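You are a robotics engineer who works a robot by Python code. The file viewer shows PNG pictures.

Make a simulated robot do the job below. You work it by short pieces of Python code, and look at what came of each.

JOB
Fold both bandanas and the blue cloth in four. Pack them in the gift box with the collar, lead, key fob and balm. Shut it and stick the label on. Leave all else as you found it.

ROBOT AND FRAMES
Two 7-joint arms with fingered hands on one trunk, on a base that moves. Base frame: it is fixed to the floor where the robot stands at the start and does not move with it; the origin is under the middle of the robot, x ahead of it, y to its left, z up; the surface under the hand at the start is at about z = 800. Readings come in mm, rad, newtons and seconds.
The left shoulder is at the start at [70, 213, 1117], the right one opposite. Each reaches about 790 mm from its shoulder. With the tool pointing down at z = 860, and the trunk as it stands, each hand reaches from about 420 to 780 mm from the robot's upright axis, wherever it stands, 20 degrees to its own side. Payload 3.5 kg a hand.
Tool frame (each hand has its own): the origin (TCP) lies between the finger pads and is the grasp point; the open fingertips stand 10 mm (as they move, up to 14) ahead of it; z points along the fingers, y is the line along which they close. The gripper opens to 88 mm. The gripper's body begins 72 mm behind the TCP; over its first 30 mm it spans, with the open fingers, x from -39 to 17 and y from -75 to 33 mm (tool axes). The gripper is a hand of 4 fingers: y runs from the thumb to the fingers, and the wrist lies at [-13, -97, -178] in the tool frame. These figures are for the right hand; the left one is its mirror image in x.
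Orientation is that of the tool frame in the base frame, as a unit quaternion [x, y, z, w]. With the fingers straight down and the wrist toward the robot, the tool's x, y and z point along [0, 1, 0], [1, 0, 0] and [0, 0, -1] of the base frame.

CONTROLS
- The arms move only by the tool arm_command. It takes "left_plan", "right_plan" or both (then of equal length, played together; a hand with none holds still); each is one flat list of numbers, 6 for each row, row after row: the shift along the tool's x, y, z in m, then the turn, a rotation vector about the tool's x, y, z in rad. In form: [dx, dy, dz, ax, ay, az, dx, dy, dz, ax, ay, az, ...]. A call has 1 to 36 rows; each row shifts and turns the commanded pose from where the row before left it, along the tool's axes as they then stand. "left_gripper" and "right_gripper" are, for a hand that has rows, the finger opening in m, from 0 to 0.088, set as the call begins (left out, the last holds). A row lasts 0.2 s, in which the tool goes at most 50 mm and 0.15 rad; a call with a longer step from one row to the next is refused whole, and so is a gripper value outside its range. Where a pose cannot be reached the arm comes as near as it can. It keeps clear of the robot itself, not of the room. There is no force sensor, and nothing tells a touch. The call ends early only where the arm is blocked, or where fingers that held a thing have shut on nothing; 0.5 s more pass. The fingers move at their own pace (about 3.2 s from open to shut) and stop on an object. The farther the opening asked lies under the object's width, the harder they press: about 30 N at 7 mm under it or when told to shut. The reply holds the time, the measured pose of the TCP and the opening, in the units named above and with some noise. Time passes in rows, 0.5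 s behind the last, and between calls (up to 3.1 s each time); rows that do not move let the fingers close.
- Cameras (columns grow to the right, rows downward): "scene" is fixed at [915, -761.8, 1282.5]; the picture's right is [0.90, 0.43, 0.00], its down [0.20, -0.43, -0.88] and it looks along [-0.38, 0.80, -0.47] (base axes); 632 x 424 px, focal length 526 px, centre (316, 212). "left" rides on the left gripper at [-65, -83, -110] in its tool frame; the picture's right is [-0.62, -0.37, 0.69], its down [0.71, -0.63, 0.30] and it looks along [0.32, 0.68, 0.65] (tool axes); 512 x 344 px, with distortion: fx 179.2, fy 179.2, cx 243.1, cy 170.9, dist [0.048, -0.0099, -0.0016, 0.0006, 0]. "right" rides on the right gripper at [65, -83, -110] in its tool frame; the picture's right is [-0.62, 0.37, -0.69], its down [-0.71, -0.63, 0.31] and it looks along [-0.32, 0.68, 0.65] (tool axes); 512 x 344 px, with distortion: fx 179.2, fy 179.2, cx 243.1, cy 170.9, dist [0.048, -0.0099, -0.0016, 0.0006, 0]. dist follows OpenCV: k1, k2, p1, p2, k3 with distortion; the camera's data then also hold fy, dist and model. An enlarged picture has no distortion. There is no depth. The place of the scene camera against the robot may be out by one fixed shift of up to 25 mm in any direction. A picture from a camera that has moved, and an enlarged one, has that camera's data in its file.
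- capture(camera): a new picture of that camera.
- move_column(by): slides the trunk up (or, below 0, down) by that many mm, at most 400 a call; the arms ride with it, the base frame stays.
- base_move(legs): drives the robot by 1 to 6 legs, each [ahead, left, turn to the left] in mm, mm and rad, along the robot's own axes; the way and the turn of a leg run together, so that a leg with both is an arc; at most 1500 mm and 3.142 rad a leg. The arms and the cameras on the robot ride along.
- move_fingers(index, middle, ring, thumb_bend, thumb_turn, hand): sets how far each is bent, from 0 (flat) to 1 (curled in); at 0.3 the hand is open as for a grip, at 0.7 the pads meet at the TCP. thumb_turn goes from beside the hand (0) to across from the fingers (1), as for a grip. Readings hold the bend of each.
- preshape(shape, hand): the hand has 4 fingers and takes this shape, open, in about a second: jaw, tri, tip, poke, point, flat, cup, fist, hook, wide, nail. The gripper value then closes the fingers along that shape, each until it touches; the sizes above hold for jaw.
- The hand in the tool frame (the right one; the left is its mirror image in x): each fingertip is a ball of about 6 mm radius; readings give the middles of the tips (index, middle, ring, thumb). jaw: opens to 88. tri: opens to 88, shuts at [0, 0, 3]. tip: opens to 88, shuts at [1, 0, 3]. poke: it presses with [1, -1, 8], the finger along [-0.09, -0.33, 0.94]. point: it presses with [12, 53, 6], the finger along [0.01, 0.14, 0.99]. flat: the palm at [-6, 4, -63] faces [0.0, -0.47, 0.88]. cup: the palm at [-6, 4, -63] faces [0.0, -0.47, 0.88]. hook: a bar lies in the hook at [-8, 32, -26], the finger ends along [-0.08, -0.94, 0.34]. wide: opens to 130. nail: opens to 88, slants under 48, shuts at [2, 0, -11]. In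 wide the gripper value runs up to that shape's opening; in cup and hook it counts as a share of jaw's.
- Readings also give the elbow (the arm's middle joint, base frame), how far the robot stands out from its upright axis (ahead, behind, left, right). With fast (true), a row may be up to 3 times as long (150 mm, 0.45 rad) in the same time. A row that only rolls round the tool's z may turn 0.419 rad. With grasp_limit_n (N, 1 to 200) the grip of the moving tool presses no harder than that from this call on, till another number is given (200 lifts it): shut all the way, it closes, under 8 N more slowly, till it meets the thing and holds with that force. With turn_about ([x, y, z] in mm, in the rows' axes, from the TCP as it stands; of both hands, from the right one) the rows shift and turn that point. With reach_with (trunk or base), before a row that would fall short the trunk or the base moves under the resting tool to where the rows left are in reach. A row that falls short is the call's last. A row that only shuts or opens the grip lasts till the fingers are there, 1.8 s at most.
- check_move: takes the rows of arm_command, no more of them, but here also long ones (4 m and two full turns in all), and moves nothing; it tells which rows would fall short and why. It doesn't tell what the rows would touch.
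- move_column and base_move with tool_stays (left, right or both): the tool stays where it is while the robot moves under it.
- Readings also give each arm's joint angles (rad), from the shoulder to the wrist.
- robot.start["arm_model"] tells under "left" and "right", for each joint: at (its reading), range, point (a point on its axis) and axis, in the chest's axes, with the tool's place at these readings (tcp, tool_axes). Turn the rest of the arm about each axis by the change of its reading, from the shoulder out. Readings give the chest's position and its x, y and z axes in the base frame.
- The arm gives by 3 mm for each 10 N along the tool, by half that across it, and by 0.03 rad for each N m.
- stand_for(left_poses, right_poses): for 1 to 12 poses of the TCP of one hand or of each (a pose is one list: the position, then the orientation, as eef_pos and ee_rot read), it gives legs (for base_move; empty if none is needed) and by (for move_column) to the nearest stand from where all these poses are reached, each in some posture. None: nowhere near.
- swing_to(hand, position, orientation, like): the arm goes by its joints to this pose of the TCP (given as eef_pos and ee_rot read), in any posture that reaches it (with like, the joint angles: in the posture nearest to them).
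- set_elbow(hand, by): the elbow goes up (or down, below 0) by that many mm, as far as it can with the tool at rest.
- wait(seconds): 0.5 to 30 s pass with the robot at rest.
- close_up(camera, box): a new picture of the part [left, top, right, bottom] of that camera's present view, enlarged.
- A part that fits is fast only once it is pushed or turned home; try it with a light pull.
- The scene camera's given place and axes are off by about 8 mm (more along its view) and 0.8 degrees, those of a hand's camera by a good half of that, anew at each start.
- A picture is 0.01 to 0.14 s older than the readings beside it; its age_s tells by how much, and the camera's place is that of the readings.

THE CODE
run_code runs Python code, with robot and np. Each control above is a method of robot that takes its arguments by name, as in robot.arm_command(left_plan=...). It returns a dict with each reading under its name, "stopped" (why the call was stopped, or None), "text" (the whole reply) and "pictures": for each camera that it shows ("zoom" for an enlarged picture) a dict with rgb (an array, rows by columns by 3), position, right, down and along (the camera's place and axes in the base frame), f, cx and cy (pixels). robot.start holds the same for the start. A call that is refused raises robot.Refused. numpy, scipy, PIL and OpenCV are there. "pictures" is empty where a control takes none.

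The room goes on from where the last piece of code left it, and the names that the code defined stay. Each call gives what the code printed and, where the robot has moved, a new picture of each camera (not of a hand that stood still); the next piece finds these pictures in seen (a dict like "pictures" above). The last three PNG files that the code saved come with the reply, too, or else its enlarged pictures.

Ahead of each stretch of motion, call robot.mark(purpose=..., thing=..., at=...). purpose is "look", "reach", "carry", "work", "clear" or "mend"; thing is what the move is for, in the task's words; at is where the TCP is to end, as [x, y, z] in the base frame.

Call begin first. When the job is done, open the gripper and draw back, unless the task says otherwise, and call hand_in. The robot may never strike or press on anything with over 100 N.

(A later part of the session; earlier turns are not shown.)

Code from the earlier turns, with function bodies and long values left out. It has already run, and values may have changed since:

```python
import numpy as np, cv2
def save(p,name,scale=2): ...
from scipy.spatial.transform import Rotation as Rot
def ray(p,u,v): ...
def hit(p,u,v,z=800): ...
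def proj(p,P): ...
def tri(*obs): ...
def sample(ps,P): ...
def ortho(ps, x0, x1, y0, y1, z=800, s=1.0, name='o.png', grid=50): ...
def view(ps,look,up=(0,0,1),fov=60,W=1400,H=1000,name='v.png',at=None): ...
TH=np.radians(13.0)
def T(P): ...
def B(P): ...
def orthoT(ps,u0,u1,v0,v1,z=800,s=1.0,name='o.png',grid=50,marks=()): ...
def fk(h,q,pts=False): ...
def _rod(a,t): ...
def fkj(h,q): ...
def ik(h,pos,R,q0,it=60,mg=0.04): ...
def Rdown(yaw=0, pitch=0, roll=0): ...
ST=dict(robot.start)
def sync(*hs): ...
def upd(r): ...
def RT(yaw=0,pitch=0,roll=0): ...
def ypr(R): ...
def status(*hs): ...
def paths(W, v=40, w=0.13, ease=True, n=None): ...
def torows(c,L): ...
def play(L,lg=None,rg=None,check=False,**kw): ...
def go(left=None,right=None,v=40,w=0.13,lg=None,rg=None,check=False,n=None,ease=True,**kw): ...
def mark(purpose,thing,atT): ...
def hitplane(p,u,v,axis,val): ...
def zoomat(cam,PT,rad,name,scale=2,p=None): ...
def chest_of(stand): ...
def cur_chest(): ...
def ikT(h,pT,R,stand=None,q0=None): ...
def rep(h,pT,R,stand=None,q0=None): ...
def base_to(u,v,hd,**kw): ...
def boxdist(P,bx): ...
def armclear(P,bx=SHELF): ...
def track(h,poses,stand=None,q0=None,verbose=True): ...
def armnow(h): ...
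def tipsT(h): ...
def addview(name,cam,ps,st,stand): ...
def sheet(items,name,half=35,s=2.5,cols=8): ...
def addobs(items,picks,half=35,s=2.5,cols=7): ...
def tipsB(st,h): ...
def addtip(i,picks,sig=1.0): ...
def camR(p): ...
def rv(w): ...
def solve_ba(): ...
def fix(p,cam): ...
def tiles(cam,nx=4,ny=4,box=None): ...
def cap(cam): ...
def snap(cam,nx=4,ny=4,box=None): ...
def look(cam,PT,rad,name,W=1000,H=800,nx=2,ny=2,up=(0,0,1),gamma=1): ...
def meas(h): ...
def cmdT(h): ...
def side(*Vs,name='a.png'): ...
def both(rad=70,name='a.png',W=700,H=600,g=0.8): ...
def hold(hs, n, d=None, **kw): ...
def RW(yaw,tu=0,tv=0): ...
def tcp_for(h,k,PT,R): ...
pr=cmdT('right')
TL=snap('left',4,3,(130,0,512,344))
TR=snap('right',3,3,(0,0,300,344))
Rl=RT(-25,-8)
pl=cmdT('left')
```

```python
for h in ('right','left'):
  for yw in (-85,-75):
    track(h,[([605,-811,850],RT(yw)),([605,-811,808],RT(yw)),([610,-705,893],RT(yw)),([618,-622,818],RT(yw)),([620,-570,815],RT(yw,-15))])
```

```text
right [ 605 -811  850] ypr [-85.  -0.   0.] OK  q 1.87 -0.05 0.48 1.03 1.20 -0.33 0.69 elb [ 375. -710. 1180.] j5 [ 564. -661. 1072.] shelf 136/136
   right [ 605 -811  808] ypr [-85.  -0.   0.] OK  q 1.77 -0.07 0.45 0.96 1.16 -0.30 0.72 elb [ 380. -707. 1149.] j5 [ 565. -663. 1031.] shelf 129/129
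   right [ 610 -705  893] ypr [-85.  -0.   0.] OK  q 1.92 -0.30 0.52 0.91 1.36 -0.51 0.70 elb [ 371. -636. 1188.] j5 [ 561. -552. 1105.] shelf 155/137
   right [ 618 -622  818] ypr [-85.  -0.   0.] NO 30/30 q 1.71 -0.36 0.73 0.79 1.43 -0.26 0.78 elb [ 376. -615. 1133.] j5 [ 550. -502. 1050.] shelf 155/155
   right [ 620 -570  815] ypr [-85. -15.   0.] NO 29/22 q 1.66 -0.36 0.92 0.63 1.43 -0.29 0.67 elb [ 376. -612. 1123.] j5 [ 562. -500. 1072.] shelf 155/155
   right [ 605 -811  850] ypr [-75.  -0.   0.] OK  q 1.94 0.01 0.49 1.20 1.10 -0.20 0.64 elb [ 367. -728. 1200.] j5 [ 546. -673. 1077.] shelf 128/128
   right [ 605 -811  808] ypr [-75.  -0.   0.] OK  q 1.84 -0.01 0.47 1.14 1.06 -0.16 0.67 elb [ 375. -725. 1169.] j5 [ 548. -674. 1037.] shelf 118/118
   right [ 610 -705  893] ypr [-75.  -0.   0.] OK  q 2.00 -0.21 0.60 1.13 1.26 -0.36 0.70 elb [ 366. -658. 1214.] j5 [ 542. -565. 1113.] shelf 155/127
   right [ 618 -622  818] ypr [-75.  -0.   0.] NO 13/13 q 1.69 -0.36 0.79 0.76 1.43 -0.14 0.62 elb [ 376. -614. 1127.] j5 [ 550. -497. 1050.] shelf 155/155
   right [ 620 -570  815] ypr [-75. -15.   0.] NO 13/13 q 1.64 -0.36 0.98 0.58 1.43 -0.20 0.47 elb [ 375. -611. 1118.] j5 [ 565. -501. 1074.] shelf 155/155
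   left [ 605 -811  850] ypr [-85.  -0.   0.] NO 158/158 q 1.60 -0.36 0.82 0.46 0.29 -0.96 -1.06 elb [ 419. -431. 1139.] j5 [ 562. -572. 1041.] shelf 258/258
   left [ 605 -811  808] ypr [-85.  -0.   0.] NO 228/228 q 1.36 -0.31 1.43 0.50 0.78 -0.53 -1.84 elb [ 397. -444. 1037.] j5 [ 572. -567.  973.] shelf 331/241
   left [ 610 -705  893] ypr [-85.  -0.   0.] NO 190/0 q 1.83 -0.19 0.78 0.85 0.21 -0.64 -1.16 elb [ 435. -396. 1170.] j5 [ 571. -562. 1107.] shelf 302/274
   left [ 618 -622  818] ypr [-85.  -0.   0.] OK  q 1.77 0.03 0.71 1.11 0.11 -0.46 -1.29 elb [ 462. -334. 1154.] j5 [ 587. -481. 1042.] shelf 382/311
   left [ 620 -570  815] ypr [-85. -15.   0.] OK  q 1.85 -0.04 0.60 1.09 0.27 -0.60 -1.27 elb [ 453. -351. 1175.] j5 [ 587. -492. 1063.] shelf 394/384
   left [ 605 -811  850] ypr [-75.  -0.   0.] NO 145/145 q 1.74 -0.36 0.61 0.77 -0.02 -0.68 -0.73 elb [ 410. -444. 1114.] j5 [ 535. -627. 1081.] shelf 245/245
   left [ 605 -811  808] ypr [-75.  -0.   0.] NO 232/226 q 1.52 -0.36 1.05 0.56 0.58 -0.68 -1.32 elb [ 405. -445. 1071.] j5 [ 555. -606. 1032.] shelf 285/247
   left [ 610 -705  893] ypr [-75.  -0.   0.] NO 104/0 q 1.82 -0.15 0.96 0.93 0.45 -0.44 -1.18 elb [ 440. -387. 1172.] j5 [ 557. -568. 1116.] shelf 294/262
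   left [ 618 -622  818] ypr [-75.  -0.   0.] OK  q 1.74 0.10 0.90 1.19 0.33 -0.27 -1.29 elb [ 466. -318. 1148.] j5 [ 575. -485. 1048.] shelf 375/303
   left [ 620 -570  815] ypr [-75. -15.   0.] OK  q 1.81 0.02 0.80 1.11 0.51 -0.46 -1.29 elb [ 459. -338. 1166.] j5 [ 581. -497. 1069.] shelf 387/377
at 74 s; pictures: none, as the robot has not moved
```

```python
for stand in [(130,-445,-38,1117),(110,-430,-45,1117)]:
    print(stand)
    q=track('left',[([650,-600,900],RT(-45)),([605,-811,850],RT(-87)),([605,-811,808],RT(-87)),([610,-705,893],RT(-87)),([618,-622,818],RT(-87)),([620,-570,815],RT(-87,-15))],stand)
    print(' blue');track('left',[([640,-880,808],RT(-80)),([640,-720,910],RT(-80)),([640,-815,818],RT(-80))],stand,q)
    track('right',[([635,-800,890],RT(-60)),([500,-840,900],RT(-80)),([422,-880,808],RT(-85)),([422,-720,910],RT(-85)),([422,-815,818],RT(-85))],stand)
```

```text
(130, -445, -38, 1117)
   left [ 650 -600  900] ypr [-45.  -0.   0.] OK  q 2.39 0.53 0.45 2.08 0.49 0.26 -0.39 elb [ 555. -330. 1290.] j5 [ 575. -498. 1144.] shelf 367/233
   left [ 605 -811  850] ypr [-87.  -0.   0.] OK  q 1.93 0.09 0.61 1.30 0.14 -0.23 -0.91 elb [ 545. -484. 1200.] j5 [ 597. -664. 1078.] shelf 256/256
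   left [ 605 -811  808] ypr [-87.  -0.   0.] OK  q 1.83 0.07 0.59 1.24 0.11 -0.19 -0.93 elb [ 548. -492. 1170.] j5 [ 599. -665. 1038.] shelf 267/257
   left [ 610 -705  893] ypr [-87.  -0.   0.] OK  q 2.20 0.38 0.52 1.75 0.12 -0.14 -0.99 elb [ 563. -390. 1262.] j5 [ 607. -561. 1125.] shelf 304/271
   left [ 618 -622  818] ypr [-87.  -0.   0.] OK  q 2.11 0.56 0.36 1.89 -0.01 0.00 -1.23 elb [ 589. -343. 1226.] j5 [ 623. -481. 1054.] shelf 383/313
   left [ 620 -570  815] ypr [-87. -15.   0.] OK  q 2.20 0.47 0.30 1.89 0.18 -0.13 -1.15 elb [ 575. -359. 1252.] j5 [ 620. -492. 1077.] shelf 394/385
 blue
   left [ 640 -880  808] ypr [-80.  -0.   0.] OK  q 1.59 -0.17 0.58 0.58 0.20 -0.47 -0.85 elb [ 503. -546. 1100.] j5 [ 601. -731. 1024.] shelf 240/240
   left [ 640 -720  910] ypr [-80.  -0.   0.] OK  q 2.18 0.37 0.58 1.64 0.22 -0.17 -0.91 elb [ 563. -395. 1259.] j5 [ 617. -576. 1140.] shelf 311/251
   left [ 640 -815  818] ypr [-80.  -0.   0.] OK  q 1.81 0.08 0.62 1.13 0.18 -0.22 -0.89 elb [ 550. -492. 1164.] j5 [ 615. -670. 1046.] shelf 279/279
   right [ 635 -800  890] ypr [-60.  -0.   0.] OK  q 1.85 -0.36 0.85 0.81 1.14 -0.10 0.05 elb [ 337. -716. 1174.] j5 [ 551. -680. 1121.] shelf 128/45
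   right [ 500 -840  900] ypr [-80.  -0.   0.] OK  q 2.00 -0.00 1.01 1.52 1.43 0.06 0.61 elb [ 285. -801. 1227.] j5 [ 466. -707. 1138.] shelf 98/98
   right [ 422 -880  808] ypr [-85.  -0.   0.] OK  q 1.85 0.17 0.88 1.75 1.36 0.29 0.81 elb [ 262. -852. 1181.] j5 [ 413. -753. 1050.] shelf 20/20
   right [ 422 -720  910] ypr [-85.  -0.   0.] OK  q 2.22 -0.21 1.10 1.97 1.43 -0.21 1.23 elb [ 289. -729. 1279.] j5 [ 383. -579. 1141.] shelf 161/37
   right [ 422 -815  818] ypr [-85.  -0.   0.] OK  q 1.99 -0.08 0.78 1.87 1.26 0.11 1.09 elb [ 297. -787. 1219.] j5 [ 404. -679. 1055.] shelf 92/92
(110, -430, -45, 1117)
   left [ 650 -600  900] ypr [-45.  -0.   0.] OK  q 2.45 0.66 0.34 2.08 0.50 0.26 -0.44 elb [ 553. -325. 1285.] j5 [ 576. -497. 1144.] shelf 367/176
   left [ 605 -811  850] ypr [-87.  -0.   0.] OK  q 1.95 0.23 0.56 1.32 0.13 -0.23 -0.92 elb [ 543. -486. 1202.] j5 [ 597. -664. 1078.] shelf 256/256
   left [ 605 -811  808] ypr [-87.  -0.   0.] OK  q 1.84 0.21 0.55 1.26 0.09 -0.19 -0.94 elb [ 546. -495. 1173.] j5 [ 599. -665. 1038.] shelf 267/257
   left [ 610 -705  893] ypr [-87.  -0.   0.] OK  q 2.24 0.51 0.44 1.76 0.13 -0.15 -1.02 elb [ 560. -390. 1261.] j5 [ 606. -561. 1125.] shelf 304/271
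   left [ 618 -622  818] ypr [-87.  -0.   0.] OK  q 2.17 0.70 0.28 1.89 0.00 -0.01 -1.26 elb [ 585. -341. 1224.] j5 [ 622. -481. 1054.] shelf 383/312
   left [ 620 -570  815] ypr [-87. -15.   0.] OK  q 2.25 0.61 0.21 1.89 0.19 -0.14 -1.19 elb [ 572. -358. 1249.] j5 [ 619. -492. 1077.] shelf 394/385
 blue
   left [ 640 -880  808] ypr [-80.  -0.   0.] OK  q 1.62 -0.01 0.57 0.64 0.18 -0.45 -0.85 elb [ 505. -548. 1107.] j5 [ 603. -731. 1026.] shelf 240/240
   left [ 640 -720  910] ypr [-80.  -0.   0.] OK  q 2.22 0.49 0.49 1.64 0.22 -0.18 -0.94 elb [ 560. -395. 1259.] j5 [ 617. -576. 1140.] shelf 311/252
   left [ 640 -815  818] ypr [-80.  -0.   0.] OK  q 1.82 0.22 0.57 1.16 0.16 -0.22 -0.89 elb [ 547. -495. 1167.] j5 [ 615. -670. 1046.] shelf 279/279
   right [ 635 -800  890] ypr [-60.  -0.   0.] NO 6/6 q 1.21 -0.36 2.38 0.67 0.37 1.42 -1.76 elb [ 278. -723. 1042.] j5 [ 499. -744. 1067.] shelf 100/11
   right [ 500 -840  900] ypr [-80.  -0.   0.] NO 2/2 q 0.92 -0.03 2.32 1.44 -0.00 1.97 -1.87 elb [ 204. -781.  957.] j5 [ 409. -760. 1043.] shelf 79/69
   right [ 422 -880  808] ypr [-85.  -0.   0.] OK  q 0.69 0.23 2.29 1.64 -0.04 1.87 -1.79 elb [ 117. -803.  906.] j5 [ 334. -792.  960.] shelf 98/80
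   right [ 422 -720  910] ypr [-85.  -0.   0.] NO 292/292 q 0.43 0.73 1.84 2.36 -0.52 1.97 -1.75 elb [ -41. -632.  825.] j5 [ 164. -658.  912.] shelf 206/89
   right [ 422 -815  818] ypr [-85.  -0.   0.] NO 292/13 q 0.68 0.19 2.19 1.74 -0.00 1.97 -1.65 elb [ 125. -790.  900.] j5 [ 335. -746.  961.] shelf 135/48
at 74 s; pictures: none, as the robot has not moved
```

```python
def cur_stand():
    b=ST['robot x, y, heading'];p=T([b[0],b[1],0]);return p[0],p[1],np.degrees(b[2]-TH)
def pre(stand,pT,R):
    # the pose now that rides to (pT,R) when the base goes to stand
    u,v,hd=cur_stand();Rz=Rot.from_euler('z',hd-stand[2],degrees=True).as_matrix()
    return (Rz@(np.array(pT,float)-[stand[0],stand[1],0])+[u,v,0]),Rz@R
stand=(140,-445,-35)
PL=pre(stand,[603,-805,880],RT(-87));PR=pre(stand,[425,-735,1050],RT(-30))
print(PL[0],ypr(PL[1]),PR[0],ypr(PR[1]))
pl=cmdT('left')
WL=[(pl+[0,-3,30],None),([655,-590,890],RT(-45)),PL];WR=[([610,-790,905],RT(-55)),([520,-720,1000],RT(-30)),PR]
track('left',WL);track('right',WR)
go(left=WL,right=WR,check=True)
```

```text
[ 626.4 -610.3  880. ] [-64.4  -0.    0. ] [ 435.1 -614.  1050. ] [-7.4 -0.   0. ]
Traceback (most recent call last):
  File "code50", line 13, in <module>
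    track('left',WL);track('right',WR)
    ~~~~~^^^^^^^^^^^
  File "code15", line 14, in track
    p1=B(pT);sl=Slerp([0,1],Rot.from_matrix([R0_,R]));cl=1e9;worst=0
                            ~~~~~~~~~~~~~~~^^^^^^^^^
ValueError: setting an array element with a sequence. The requested array has an inhomogeneous shape after 1 dimensions. The detected shape was (2,) + inhomogeneous part.
at 74 s; pictures: none, as the robot has not moved
```

```python
WL=[(pl+[0,-3,30],RT(-27,-6)),([655,-590,870],RT(-45)),PL]
track('left',WL);track('right',WR)
go(left=WL,right=WR,check=True)
```

```text
left [ 667. -566.  837.] ypr [-27.  -6.  -0.] OK  q 1.93 -0.05 0.63 1.24 0.50 -0.13 -0.36 elb [ 447. -352. 1199.] j5 [ 563. -502. 1081.] shelf 374/374
   left [ 655 -590  870] ypr [-45.  -0.   0.] OK  q 2.02 0.02 0.63 1.36 0.29 -0.10 -0.59 elb [ 444. -332. 1222.] j5 [ 559. -482. 1102.] shelf 381/376
   left [ 626. -610.  880.] ypr [-64.  -0.   0.] OK  q 2.03 0.02 0.61 1.36 0.12 -0.25 -0.84 elb [ 444. -329. 1226.] j5 [ 562. -476. 1107.] shelf 366/366
   right [ 610 -790  905] ypr [-55.  -0.   0.] OK  q 2.16 0.09 0.51 1.45 0.95 -0.10 0.43 elb [ 338. -745. 1258.] j5 [ 514. -680. 1136.] shelf 138/138
   right [ 520 -720 1000] ypr [-30.  -0.   0.] OK  q 2.60 0.27 0.65 2.04 0.88 -0.04 0.27 elb [ 239. -774. 1353.] j5 [ 390. -660. 1234.] shelf 142/139
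   right [ 435. -614. 1050.] ypr [-7. -0.  0.] OK  q 2.85 0.31 0.92 2.33 0.82 -0.16 0.25 elb [ 169. -766. 1388.] j5 [ 286. -610. 1278.] shelf 146/142
10 rows: every row is in reach
at 74 s; pictures: scene
```

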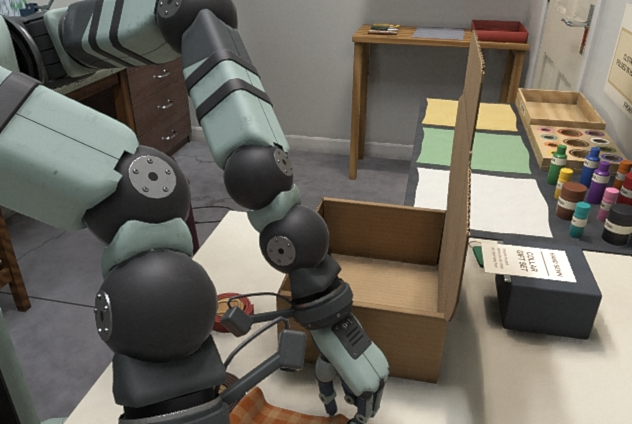

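```python
mark('reach','orange bandana',[603,-805,880])
go(left=WL,right=WR,lg=42)
base_to(*stand);status()
TL=snap('left',4,3,(130,0,512,344));TR=snap('right',3,3,(0,0,300,344))
a=orthoT(TL,440,760,-920,-600,z=800,s=3,name='b.png',grid=20,marks=tipsT('left')[[0,3]])
b=orthoT(TR,400,800,-950,-450,z=800,s=2.2,name='c.png',grid=20)
```

```text
left T [ 602.9 -800.9  881.2] ypr [-87.   -0.   -0.1] w 40.8 err [0. 0. 0.] elb [ 540.8 -470.8 1232.1] q [2.05, 0.03, 0.61, 1.39, 0.11, -0.23, -0.83]
right T [ 426.  -733.8 1049.9] ypr [-30.    0.2  -0.1] w 26.4 err [0. 0. 0.] elb [ 131.9 -797.2 1374. ] q [2.74, 0.37, 1.06, 2.33, 0.98, -0.14, 0.24]
t 79.2 stopped None base T [ 142.4 -443.8] -34.7 chest z 1116.8
at 79 s; pictures: scene, right, left, b.png, c.png
```

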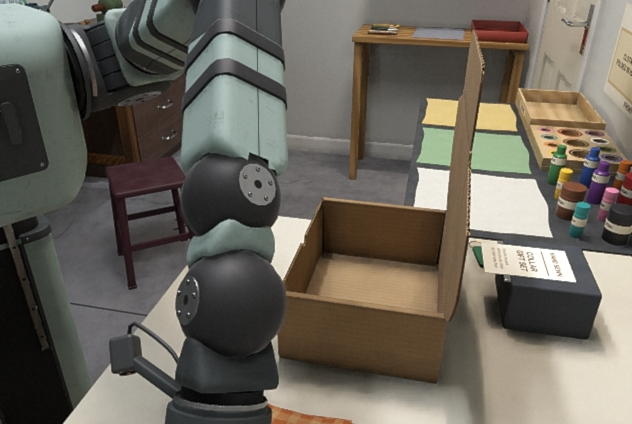

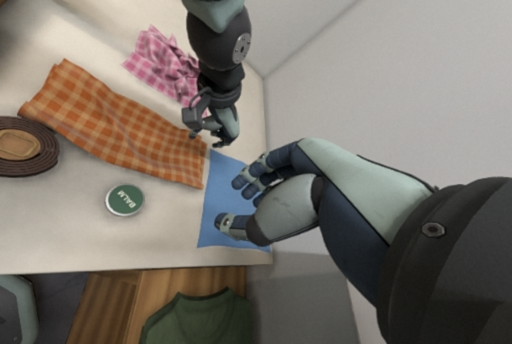

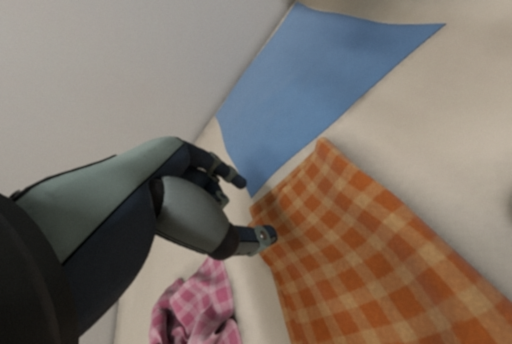

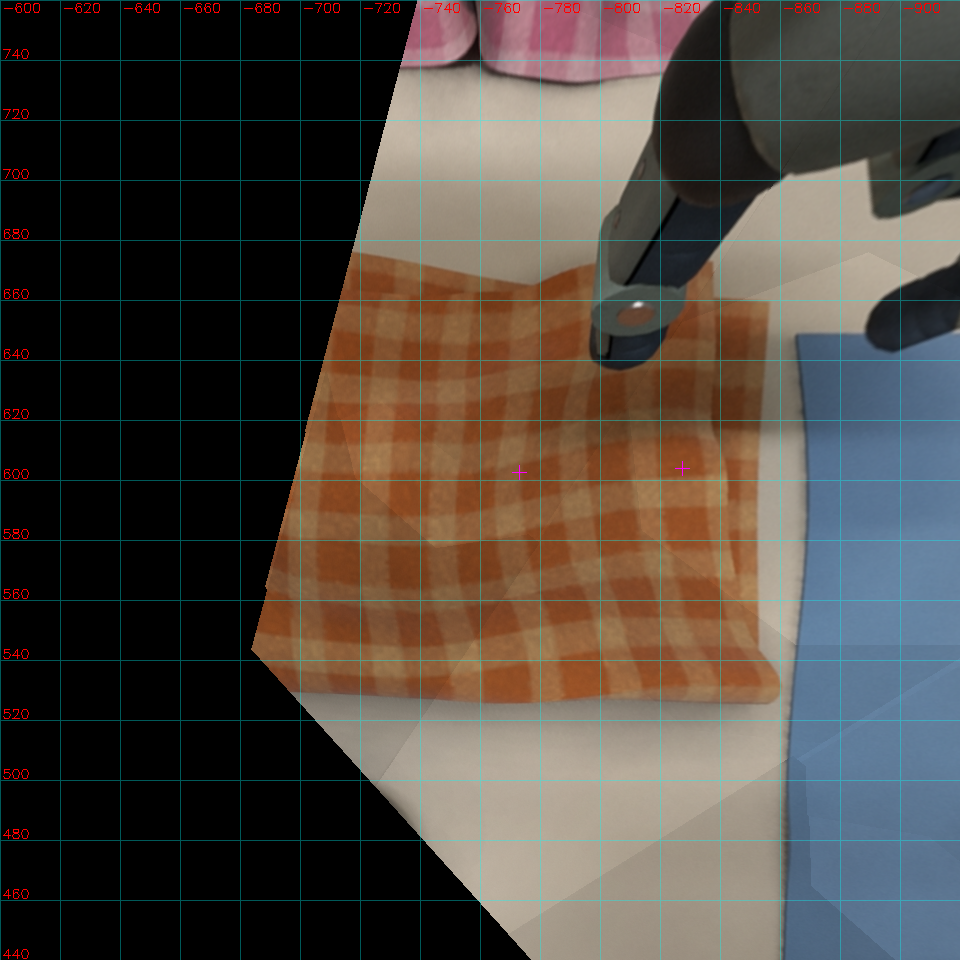

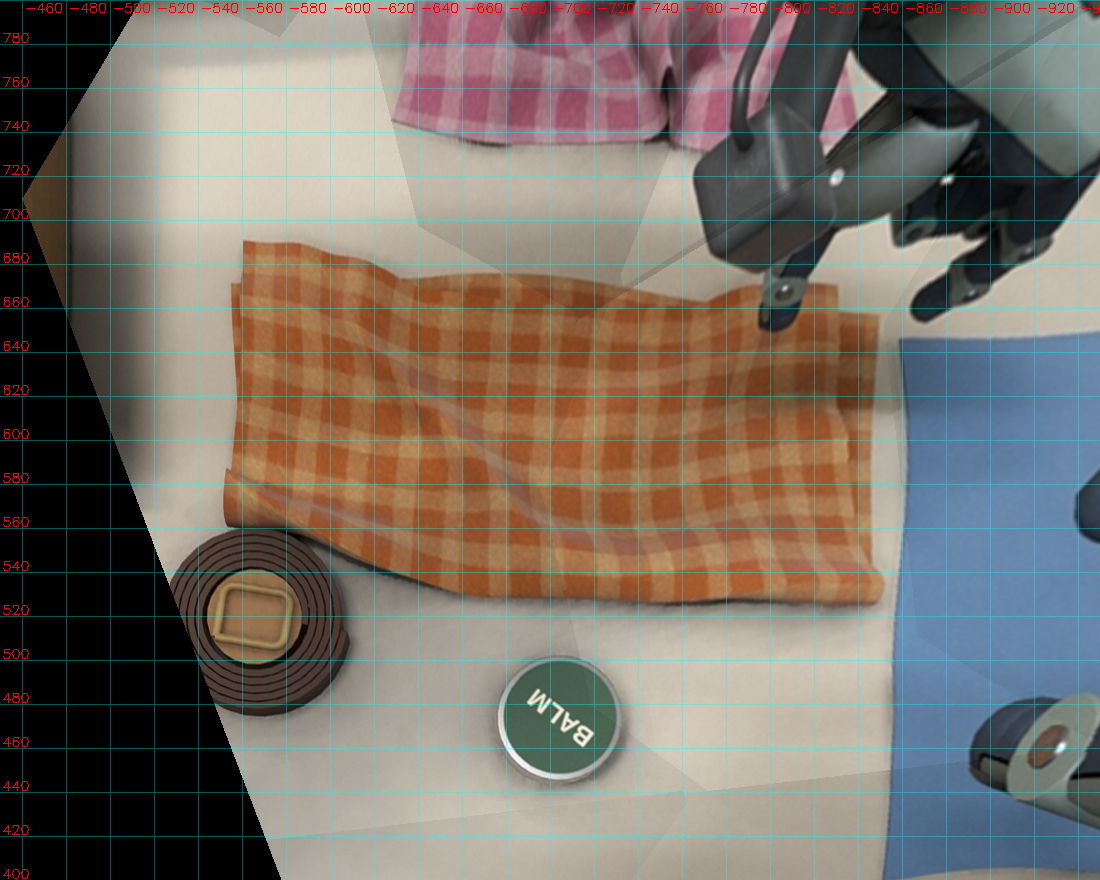

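```python
Rl=RT(-92);pl=np.array([597,-822,807.])
mark('reach','orange bandana',pl)
go(left=[(pl+[0,0,22],Rl),(pl,Rl)],v=[24,9])
status('left');print(tipsT('left')[[0,3]])
side(look('left',T(meas('left')[0]),60,None,W=700,H=600,gamma=0.8),look('right',T(meas('left')[0]),70,None,W=700,H=600,gamma=0.8))
```

```text
left T [ 597.3 -822.4  807.5] ypr [-92.   -0.1   0. ] w 40.8 err [ 0.3 -0.4  0.5] elb [ 539.8 -502.4 1168.1] q [1.83, -0.06, 0.55, 1.17, 0.03, -0.25, -0.92]
t 80.8 stopped None base T [ 142.5 -443.7] -34.7 chest z 1116.8
[[ 595.9 -848.9  804.2]
 [ 599.2 -794.8  805.5]]
at 81 s; pictures: scene, left, a.png
```

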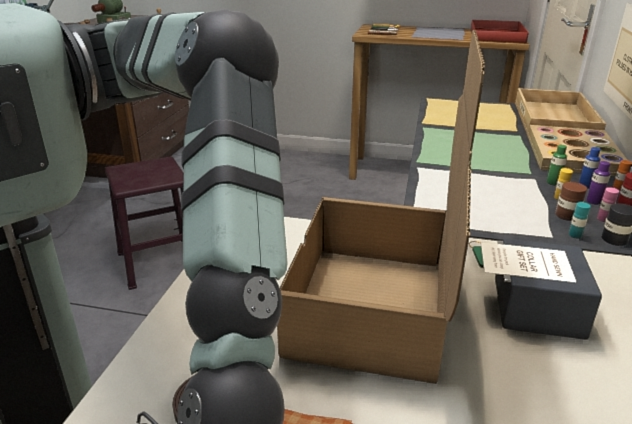

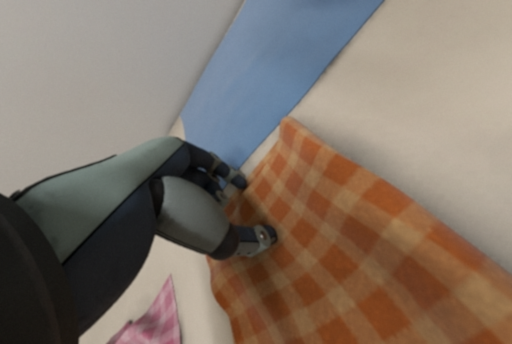

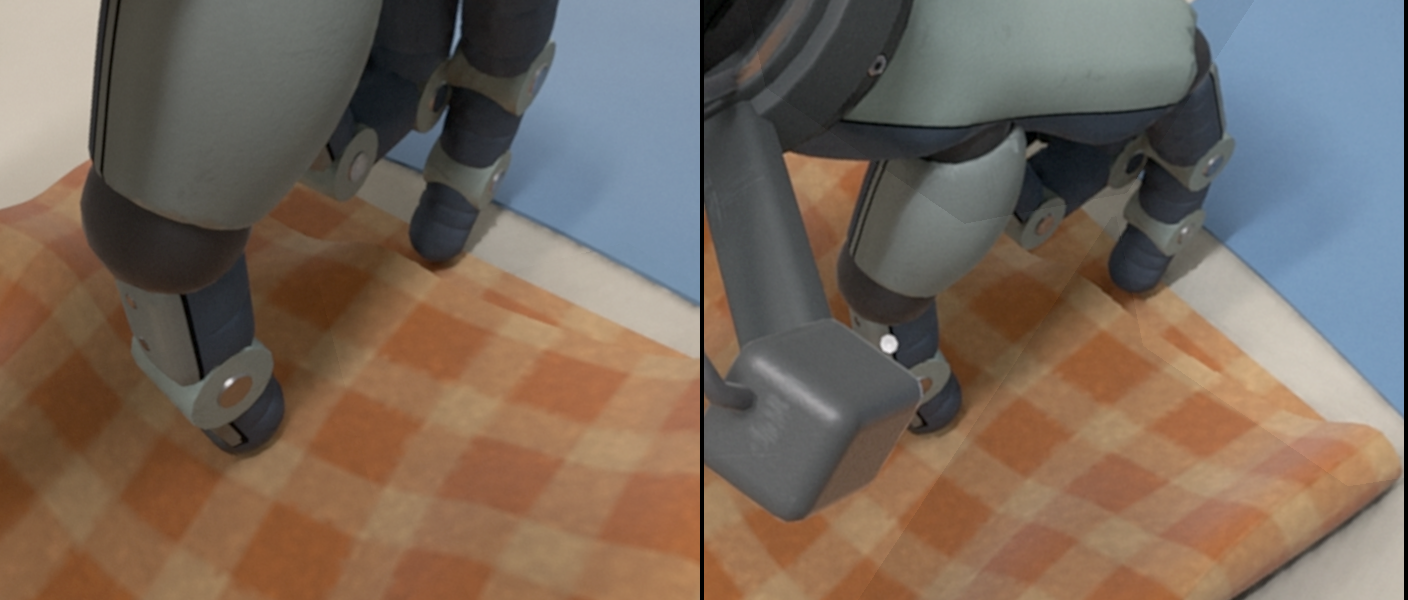

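```python
mark('work','orange bandana',pl+[0,0,-1.6])
hold(['left'],9,{'left':[0,0,-1.6]},lg=0)
status('left');print(ST['left_fingertips'])
side(look('left',T(meas('left')[0]),70,None,W=700,H=600,gamma=0.8),look('right',T(meas('left')[0]),80,None,W=700,H=600,gamma=0.8))
```

```text
left T [ 597.1 -822.1  807.9] ypr [-92.   -0.1   0. ] w 0.0 err [ 0.1 -0.1  2.5] elb [ 539.8 -502.4 1168.1] q [1.83, -0.06, 0.55, 1.17, 0.03, -0.25, -0.92]
t 83.1 stopped None base T [ 142.5 -443.8] -34.7 chest z 1116.8
[[-2.1, 3.9, 4.4], [5.9, -2.7, -39.4], [21.6, -6.5, -47.6], [-0.3, -9.2, 3.4]]
at 83 s; pictures: scene, left, a.png
```

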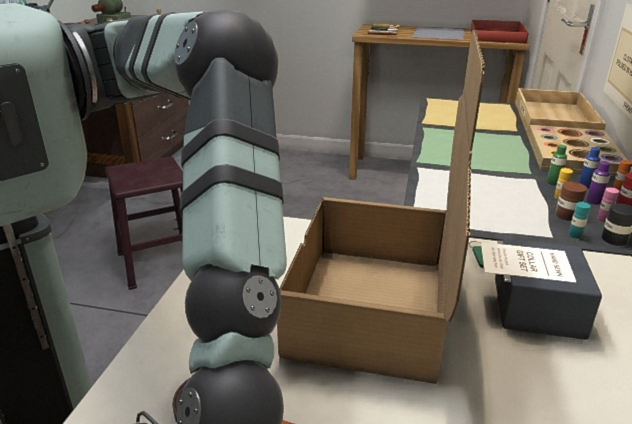

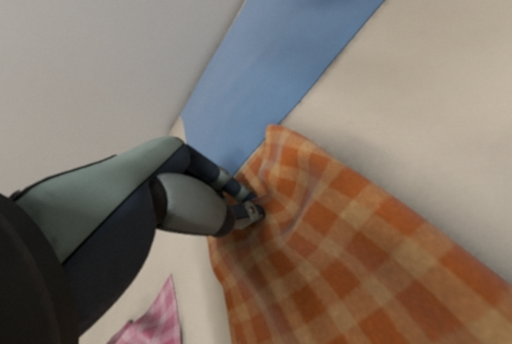

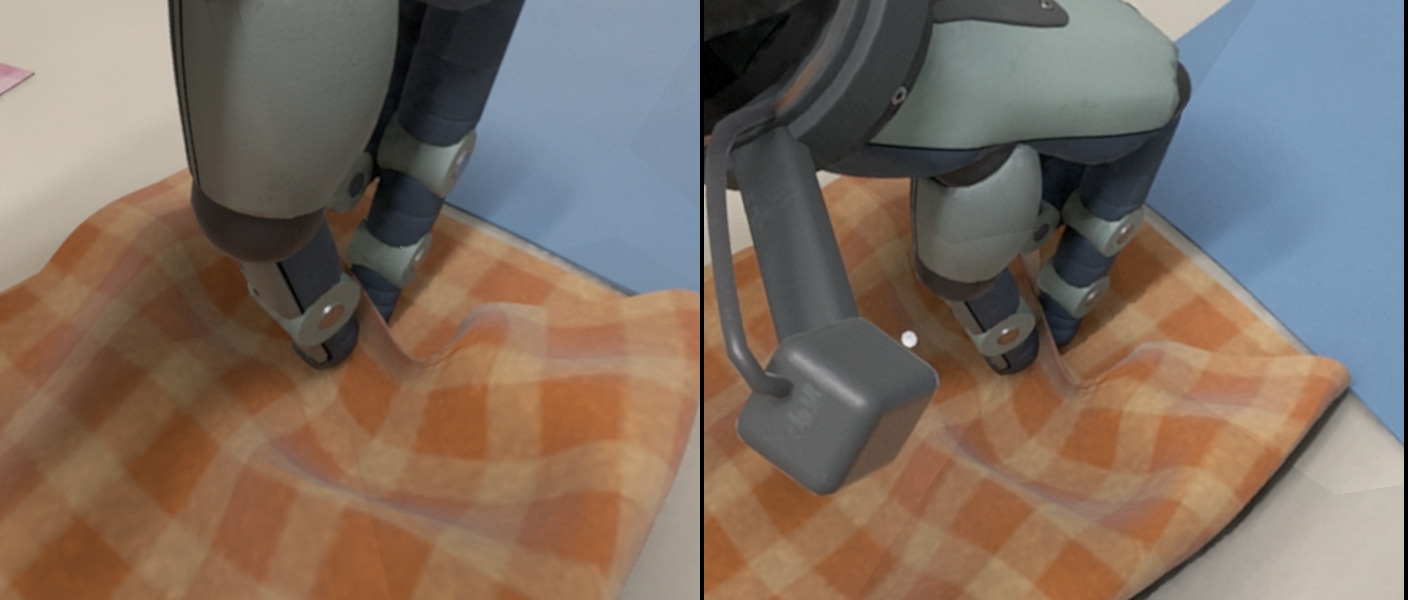

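```python
mark('mend','orange bandana',[597,-830,822])
go(left=[([597,-826,813],None),([597,-830,822],None)],lg=48,n=8,ease=False)
status('left')
side(look('left',T(meas('left')[0]),80,None,W=700,H=600,gamma=0.8),look('right',T(meas('left')[0]),80,None,W=700,H=600,gamma=0.8))
TL=snap('left',3,3,(150,50,420,344))
a=orthoT(TL,500,700,-900,-720,z=800,s=4.5,name='b.png',grid=20,marks=tipsT('left')[[0,3]])
```

```text
left T [ 596.8 -830.4  821.9] ypr [-92.   -0.1   0. ] w 47.6 err [-0.2 -0.4 -0.1] elb [ 536.3 -504.6 1175. ] q [1.85, -0.08, 0.56, 1.16, 0.04, -0.28, -0.9]
t 85.2 stopped None base T [ 142.5 -443.7] -34.7 chest z 1116.8
at 85 s; pictures: scene, left, a.png, b.png
```

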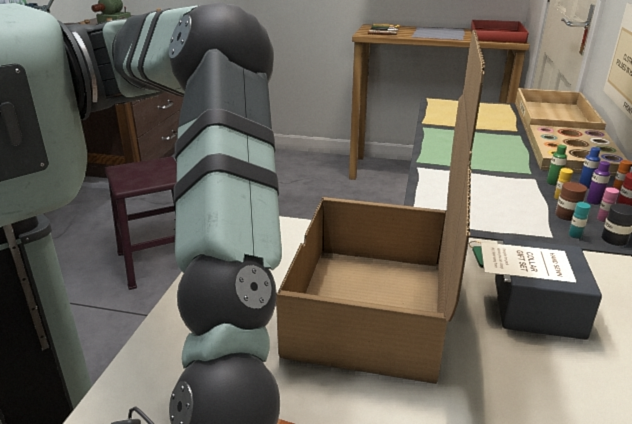

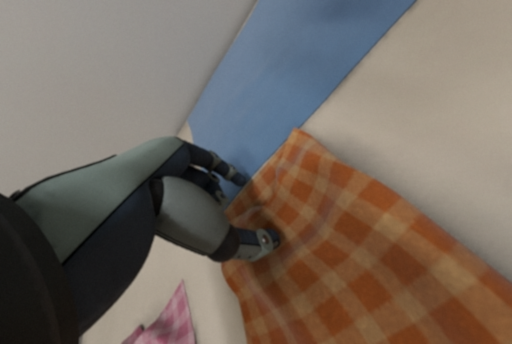

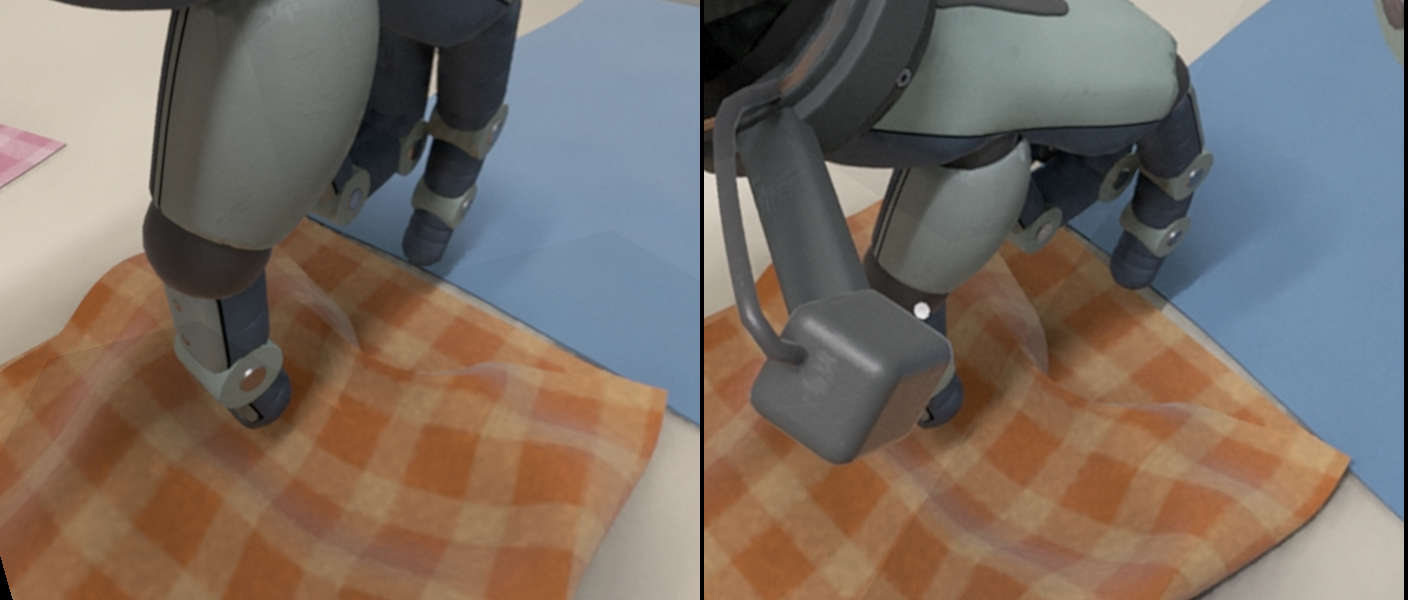

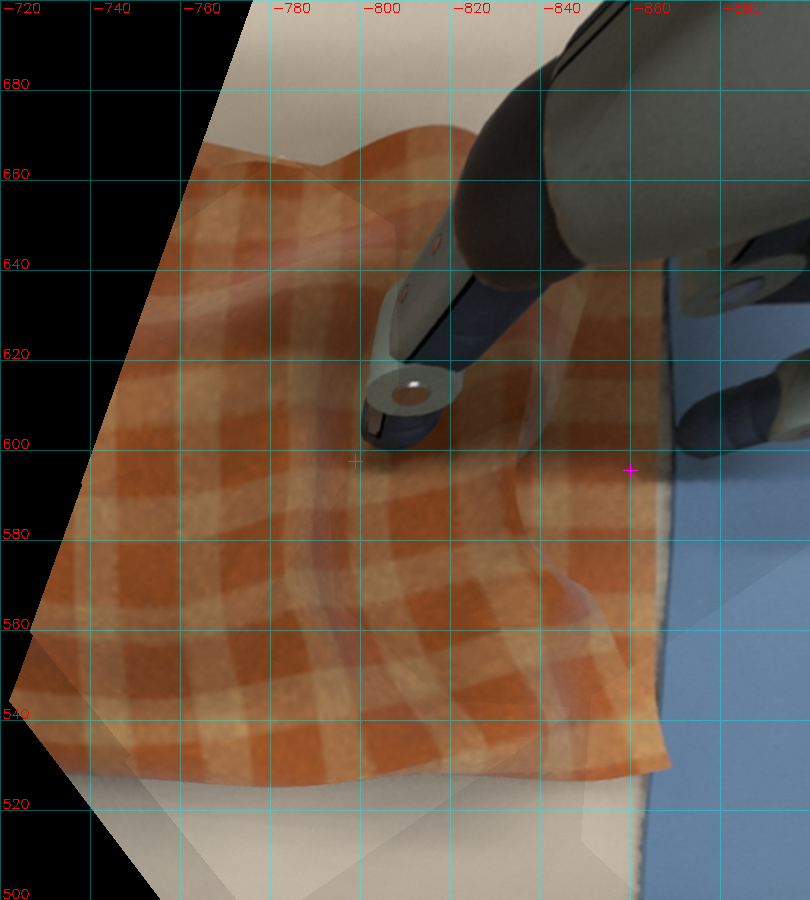

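```python
Rl=RT(-92,6)
a=tcp_for('left',3,[605,-762,806.6],Rl);b=tcp_for('left',3,[603,-842,806.6],Rl);print(a,b)
mark('mend','orange bandana',b)
go(left=[(a+[0,0,12],Rl),(a,Rl)],v=[16,6])
status('left')
go(left=[(b,Rl)],v=12)
status('left')
go(left=[(b+[0,4,14],RT(-92,2)),([598,-828,826],RT(-92,-2.5))],v=10)
side(look('left',T(meas('left')[0]),80,None,W=700,H=600,gamma=0.8),look('right',T(meas('left')[0]),80,None,W=700,H=600,gamma=0.8))
TL=snap('left',3,3,(150,50,420,344))
a=orthoT(TL,500,700,-900,-720,z=800,s=4.5,name='b.png',grid=20,marks=tipsT('left')[[0,3]])
```

```text
[ 604.3 -793.   812.1] [ 602.3 -873.   812.1]
left T [ 604.  -792.7  812. ] ypr [-91.9   6.    0.1] w 47.6 err [-0.3  0.3 -0. ] elb [ 563.2 -467.7 1181.1] q [1.87, 0.08, 0.53, 1.38, -0.09, -0.09, -0.99]
t 86.7 stopped None base T [ 142.5 -443.8] -34.7 chest z 1116.8
left T [ 601.3 -873.9  811.3] ypr [-91.9   5.9   0.1] w 47.6 err [-1.  -0.9 -0.7] elb [ 527.1 -520.9 1134.2] q [1.71, -0.14, 0.57, 0.93, -0.03, -0.29, -0.9]
t 88.6 stopped None base T [ 142.5 -443.7] -34.7 chest z 1116.9
at 90 s; pictures: scene, left, a.png, b.png
```

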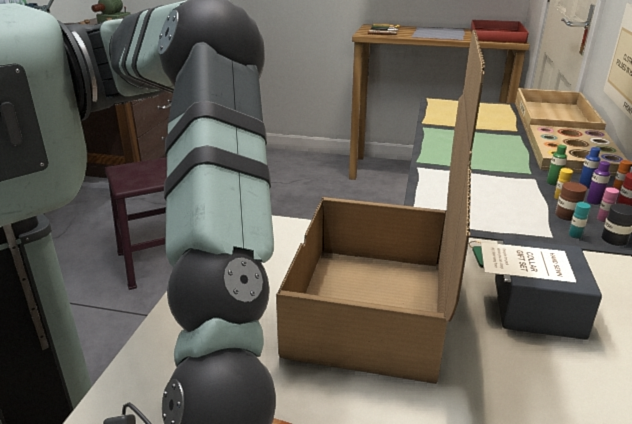

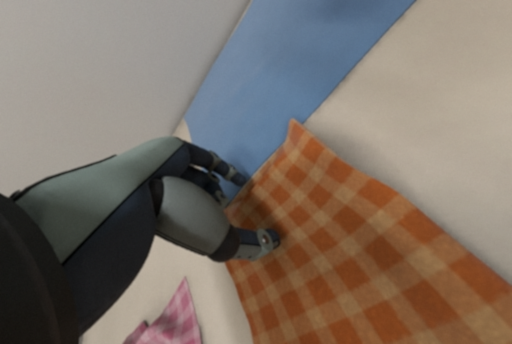

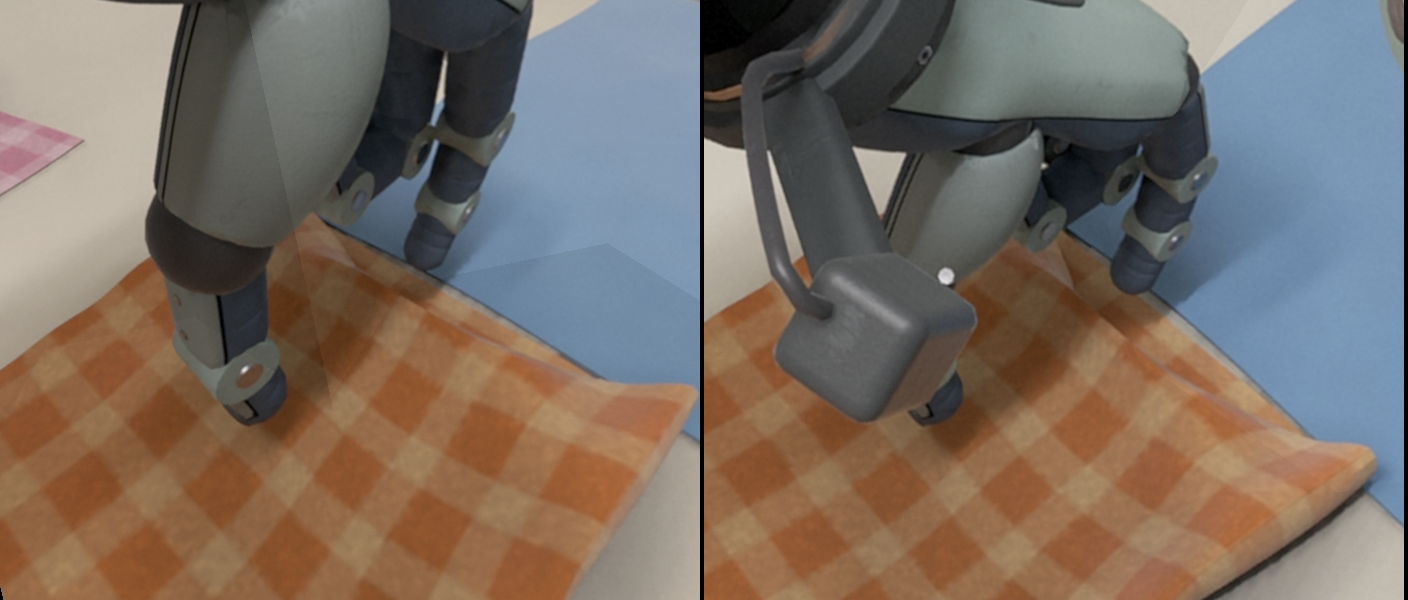

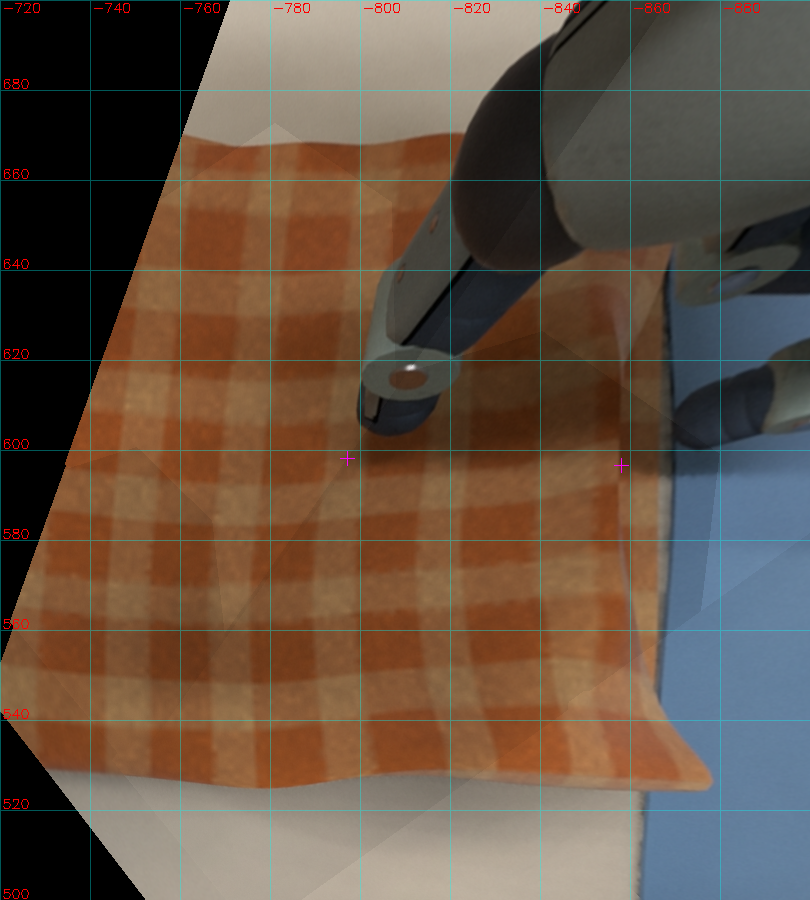

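```python
pl=np.array([598,-829.5,806.]);mark('mend','orange bandana',pl)
go(left=[(pl+[0,0,8],None),(pl,None)],v=[10,5])
status('left');print(tipsT('left')[[0,3]],ST['left_fingertips'])
side(look('left',T(meas('left')[0]),50,None,W=700,H=600,gamma=0.8),look('right',T(meas('left')[0]),60,None,W=700,H=600,gamma=0.8))
```

```text
left T [ 597.5 -830.6  807.4] ypr [-91.9  -2.3   0.1] w 47.2 err [-0.5 -1.1  1.4] elb [ 529.8 -514.5 1163. ] q [1.81, -0.12, 0.53, 1.09, 0.04, -0.32, -0.87]
t 91.5 stopped None base T [ 142.5 -443.7] -34.7 chest z 1116.9
[[ 597.1 -858.7  803.4]
 [ 598.2 -799.2  806.5]] [[0.5, 28.2, 2.9], [6.5, -3.1, -40.0], [21.6, -6.5, -47.6], [-0.4, -31.4, 2.2]]
at 91 s; pictures: scene, left, a.png
```

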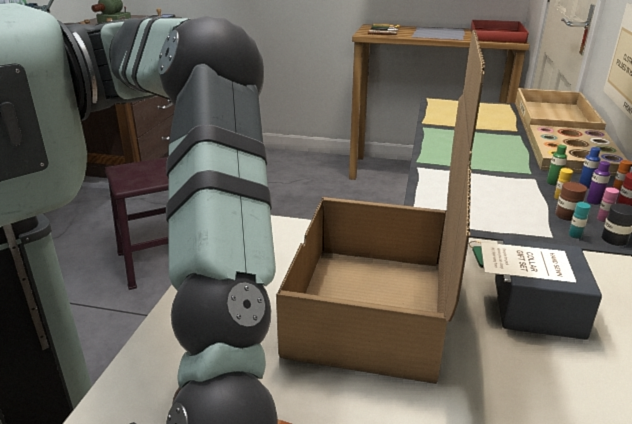

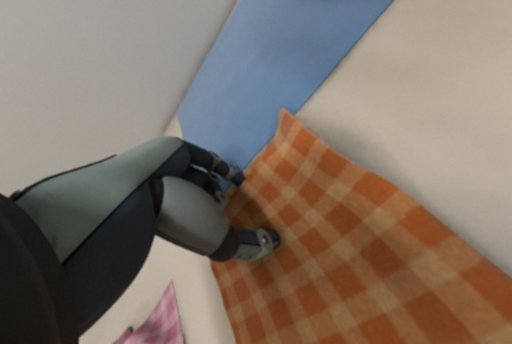

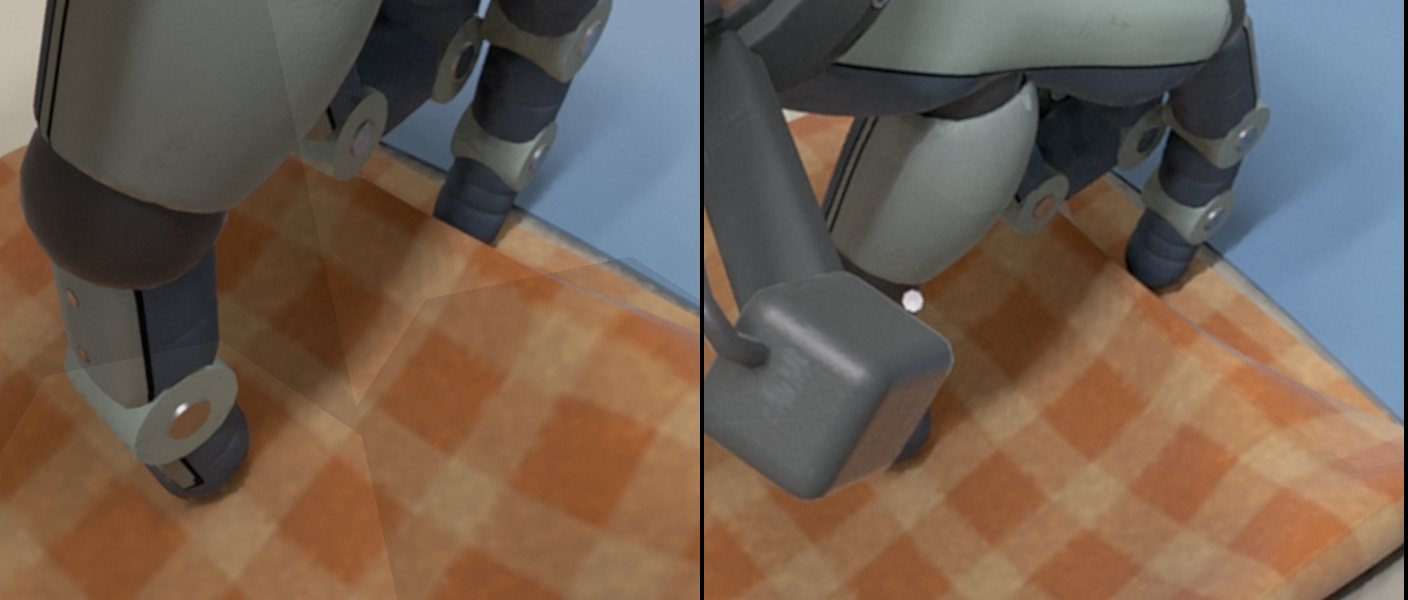

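```python
go(left=[(pl+[0,0,-1.0],RT(-92,-1.5))],n=1)
status('left')
hold(['left'],14,lg=0,grasp_limit_n=7)
status('left');print(ST['left_fingertips'])
side(look('left',T(meas('left')[0]),70,None,W=700,H=600,gamma=0.8),look('right',T(meas('left')[0]),80,None,W=700,H=600,gamma=0.8))
```

```text
left T [ 597.7 -830.5  806.9] ypr [-92.   -1.2   0.3] w 46.8 err [-0.3 -1.   1.9] elb [ 532.6 -511.9 1163. ] q [1.81, -0.11, 0.53, 1.11, 0.03, -0.29, -0.88]
t 92.1 stopped None base T [ 142.5 -443.7] -34.7 chest z 1116.9
left T [ 598.1 -831.4  808.4] ypr [-91.9  -1.2   0.4] w 0.0 err [ 0.1 -1.9  3.4] elb [ 531.1 -512.7 1164. ] q [1.82, -0.11, 0.53, 1.1, 0.03, -0.3, -0.88]
t 97.4 stopped None base T [ 142.5 -443.7] -34.7 chest z 1116.9
[[-4.3, 5.0, 4.3], [7.4, -1.9, -49.0], [21.4, -4.3, -55.1], [-0.7, -6.9, 4.3]]
at 97 s; pictures: scene, left, a.png
```

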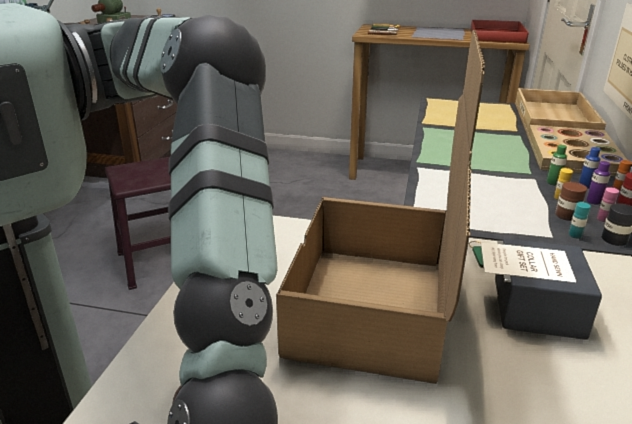

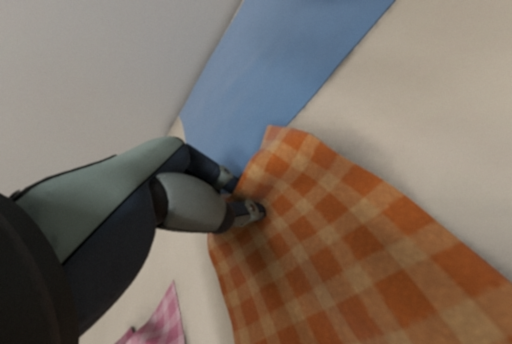

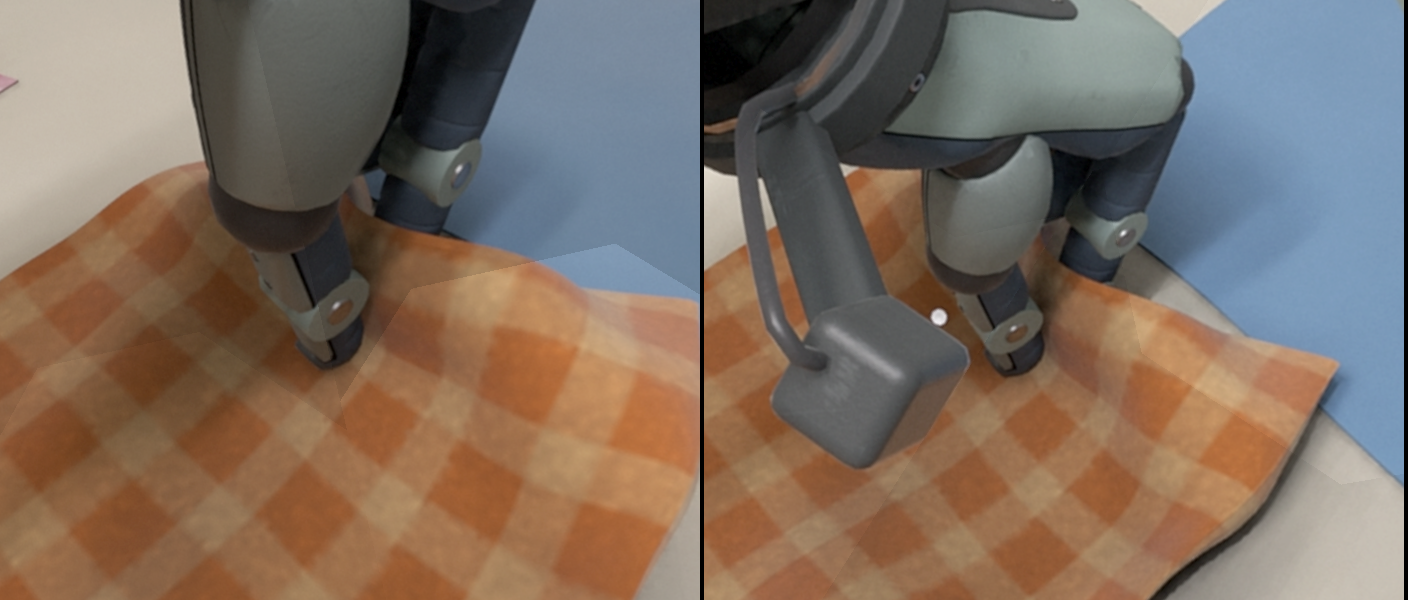

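```python
mark('work','orange bandana',[603,-775,865])
go(left=[([598,-829,815],None),([603,-775,865],RT(-93,0))],v=[6,18],lg=0,grasp_limit_n=15)
status('left');print(ST['left_fingertips'])
side(look('left',T(meas('left')[0]),110,None,W=700,H=600,gamma=0.8),look('right',T(meas('left')[0])+[0,0,-20],110,None,W=700,H=600,gamma=0.8))
TR=snap('right',3,3,(0,0,300,344));b=orthoT(TR,400,800,-950,-450,z=800,s=2.2,name='c.png',grid=20)
```

```text
left T [ 602.7 -775.7  864.7] ypr [-92.9  -0.2   0.2] w 0.0 err [-0.3 -0.7 -0.3] elb [ 551.9 -458.  1230. ] q [2.04, 0.09, 0.56, 1.46, 0.03, -0.23, -0.94]
t 99.4 stopped None base T [ 142.5 -443.7] -34.7 chest z 1117.5
[[-1.2, 4.9, 4.1], [7.4, -1.9, -49.0], [21.4, -4.3, -55.1], [0.9, -7.5, 3.6]]
at 100 s; pictures: scene, left, a.png, c.png
```

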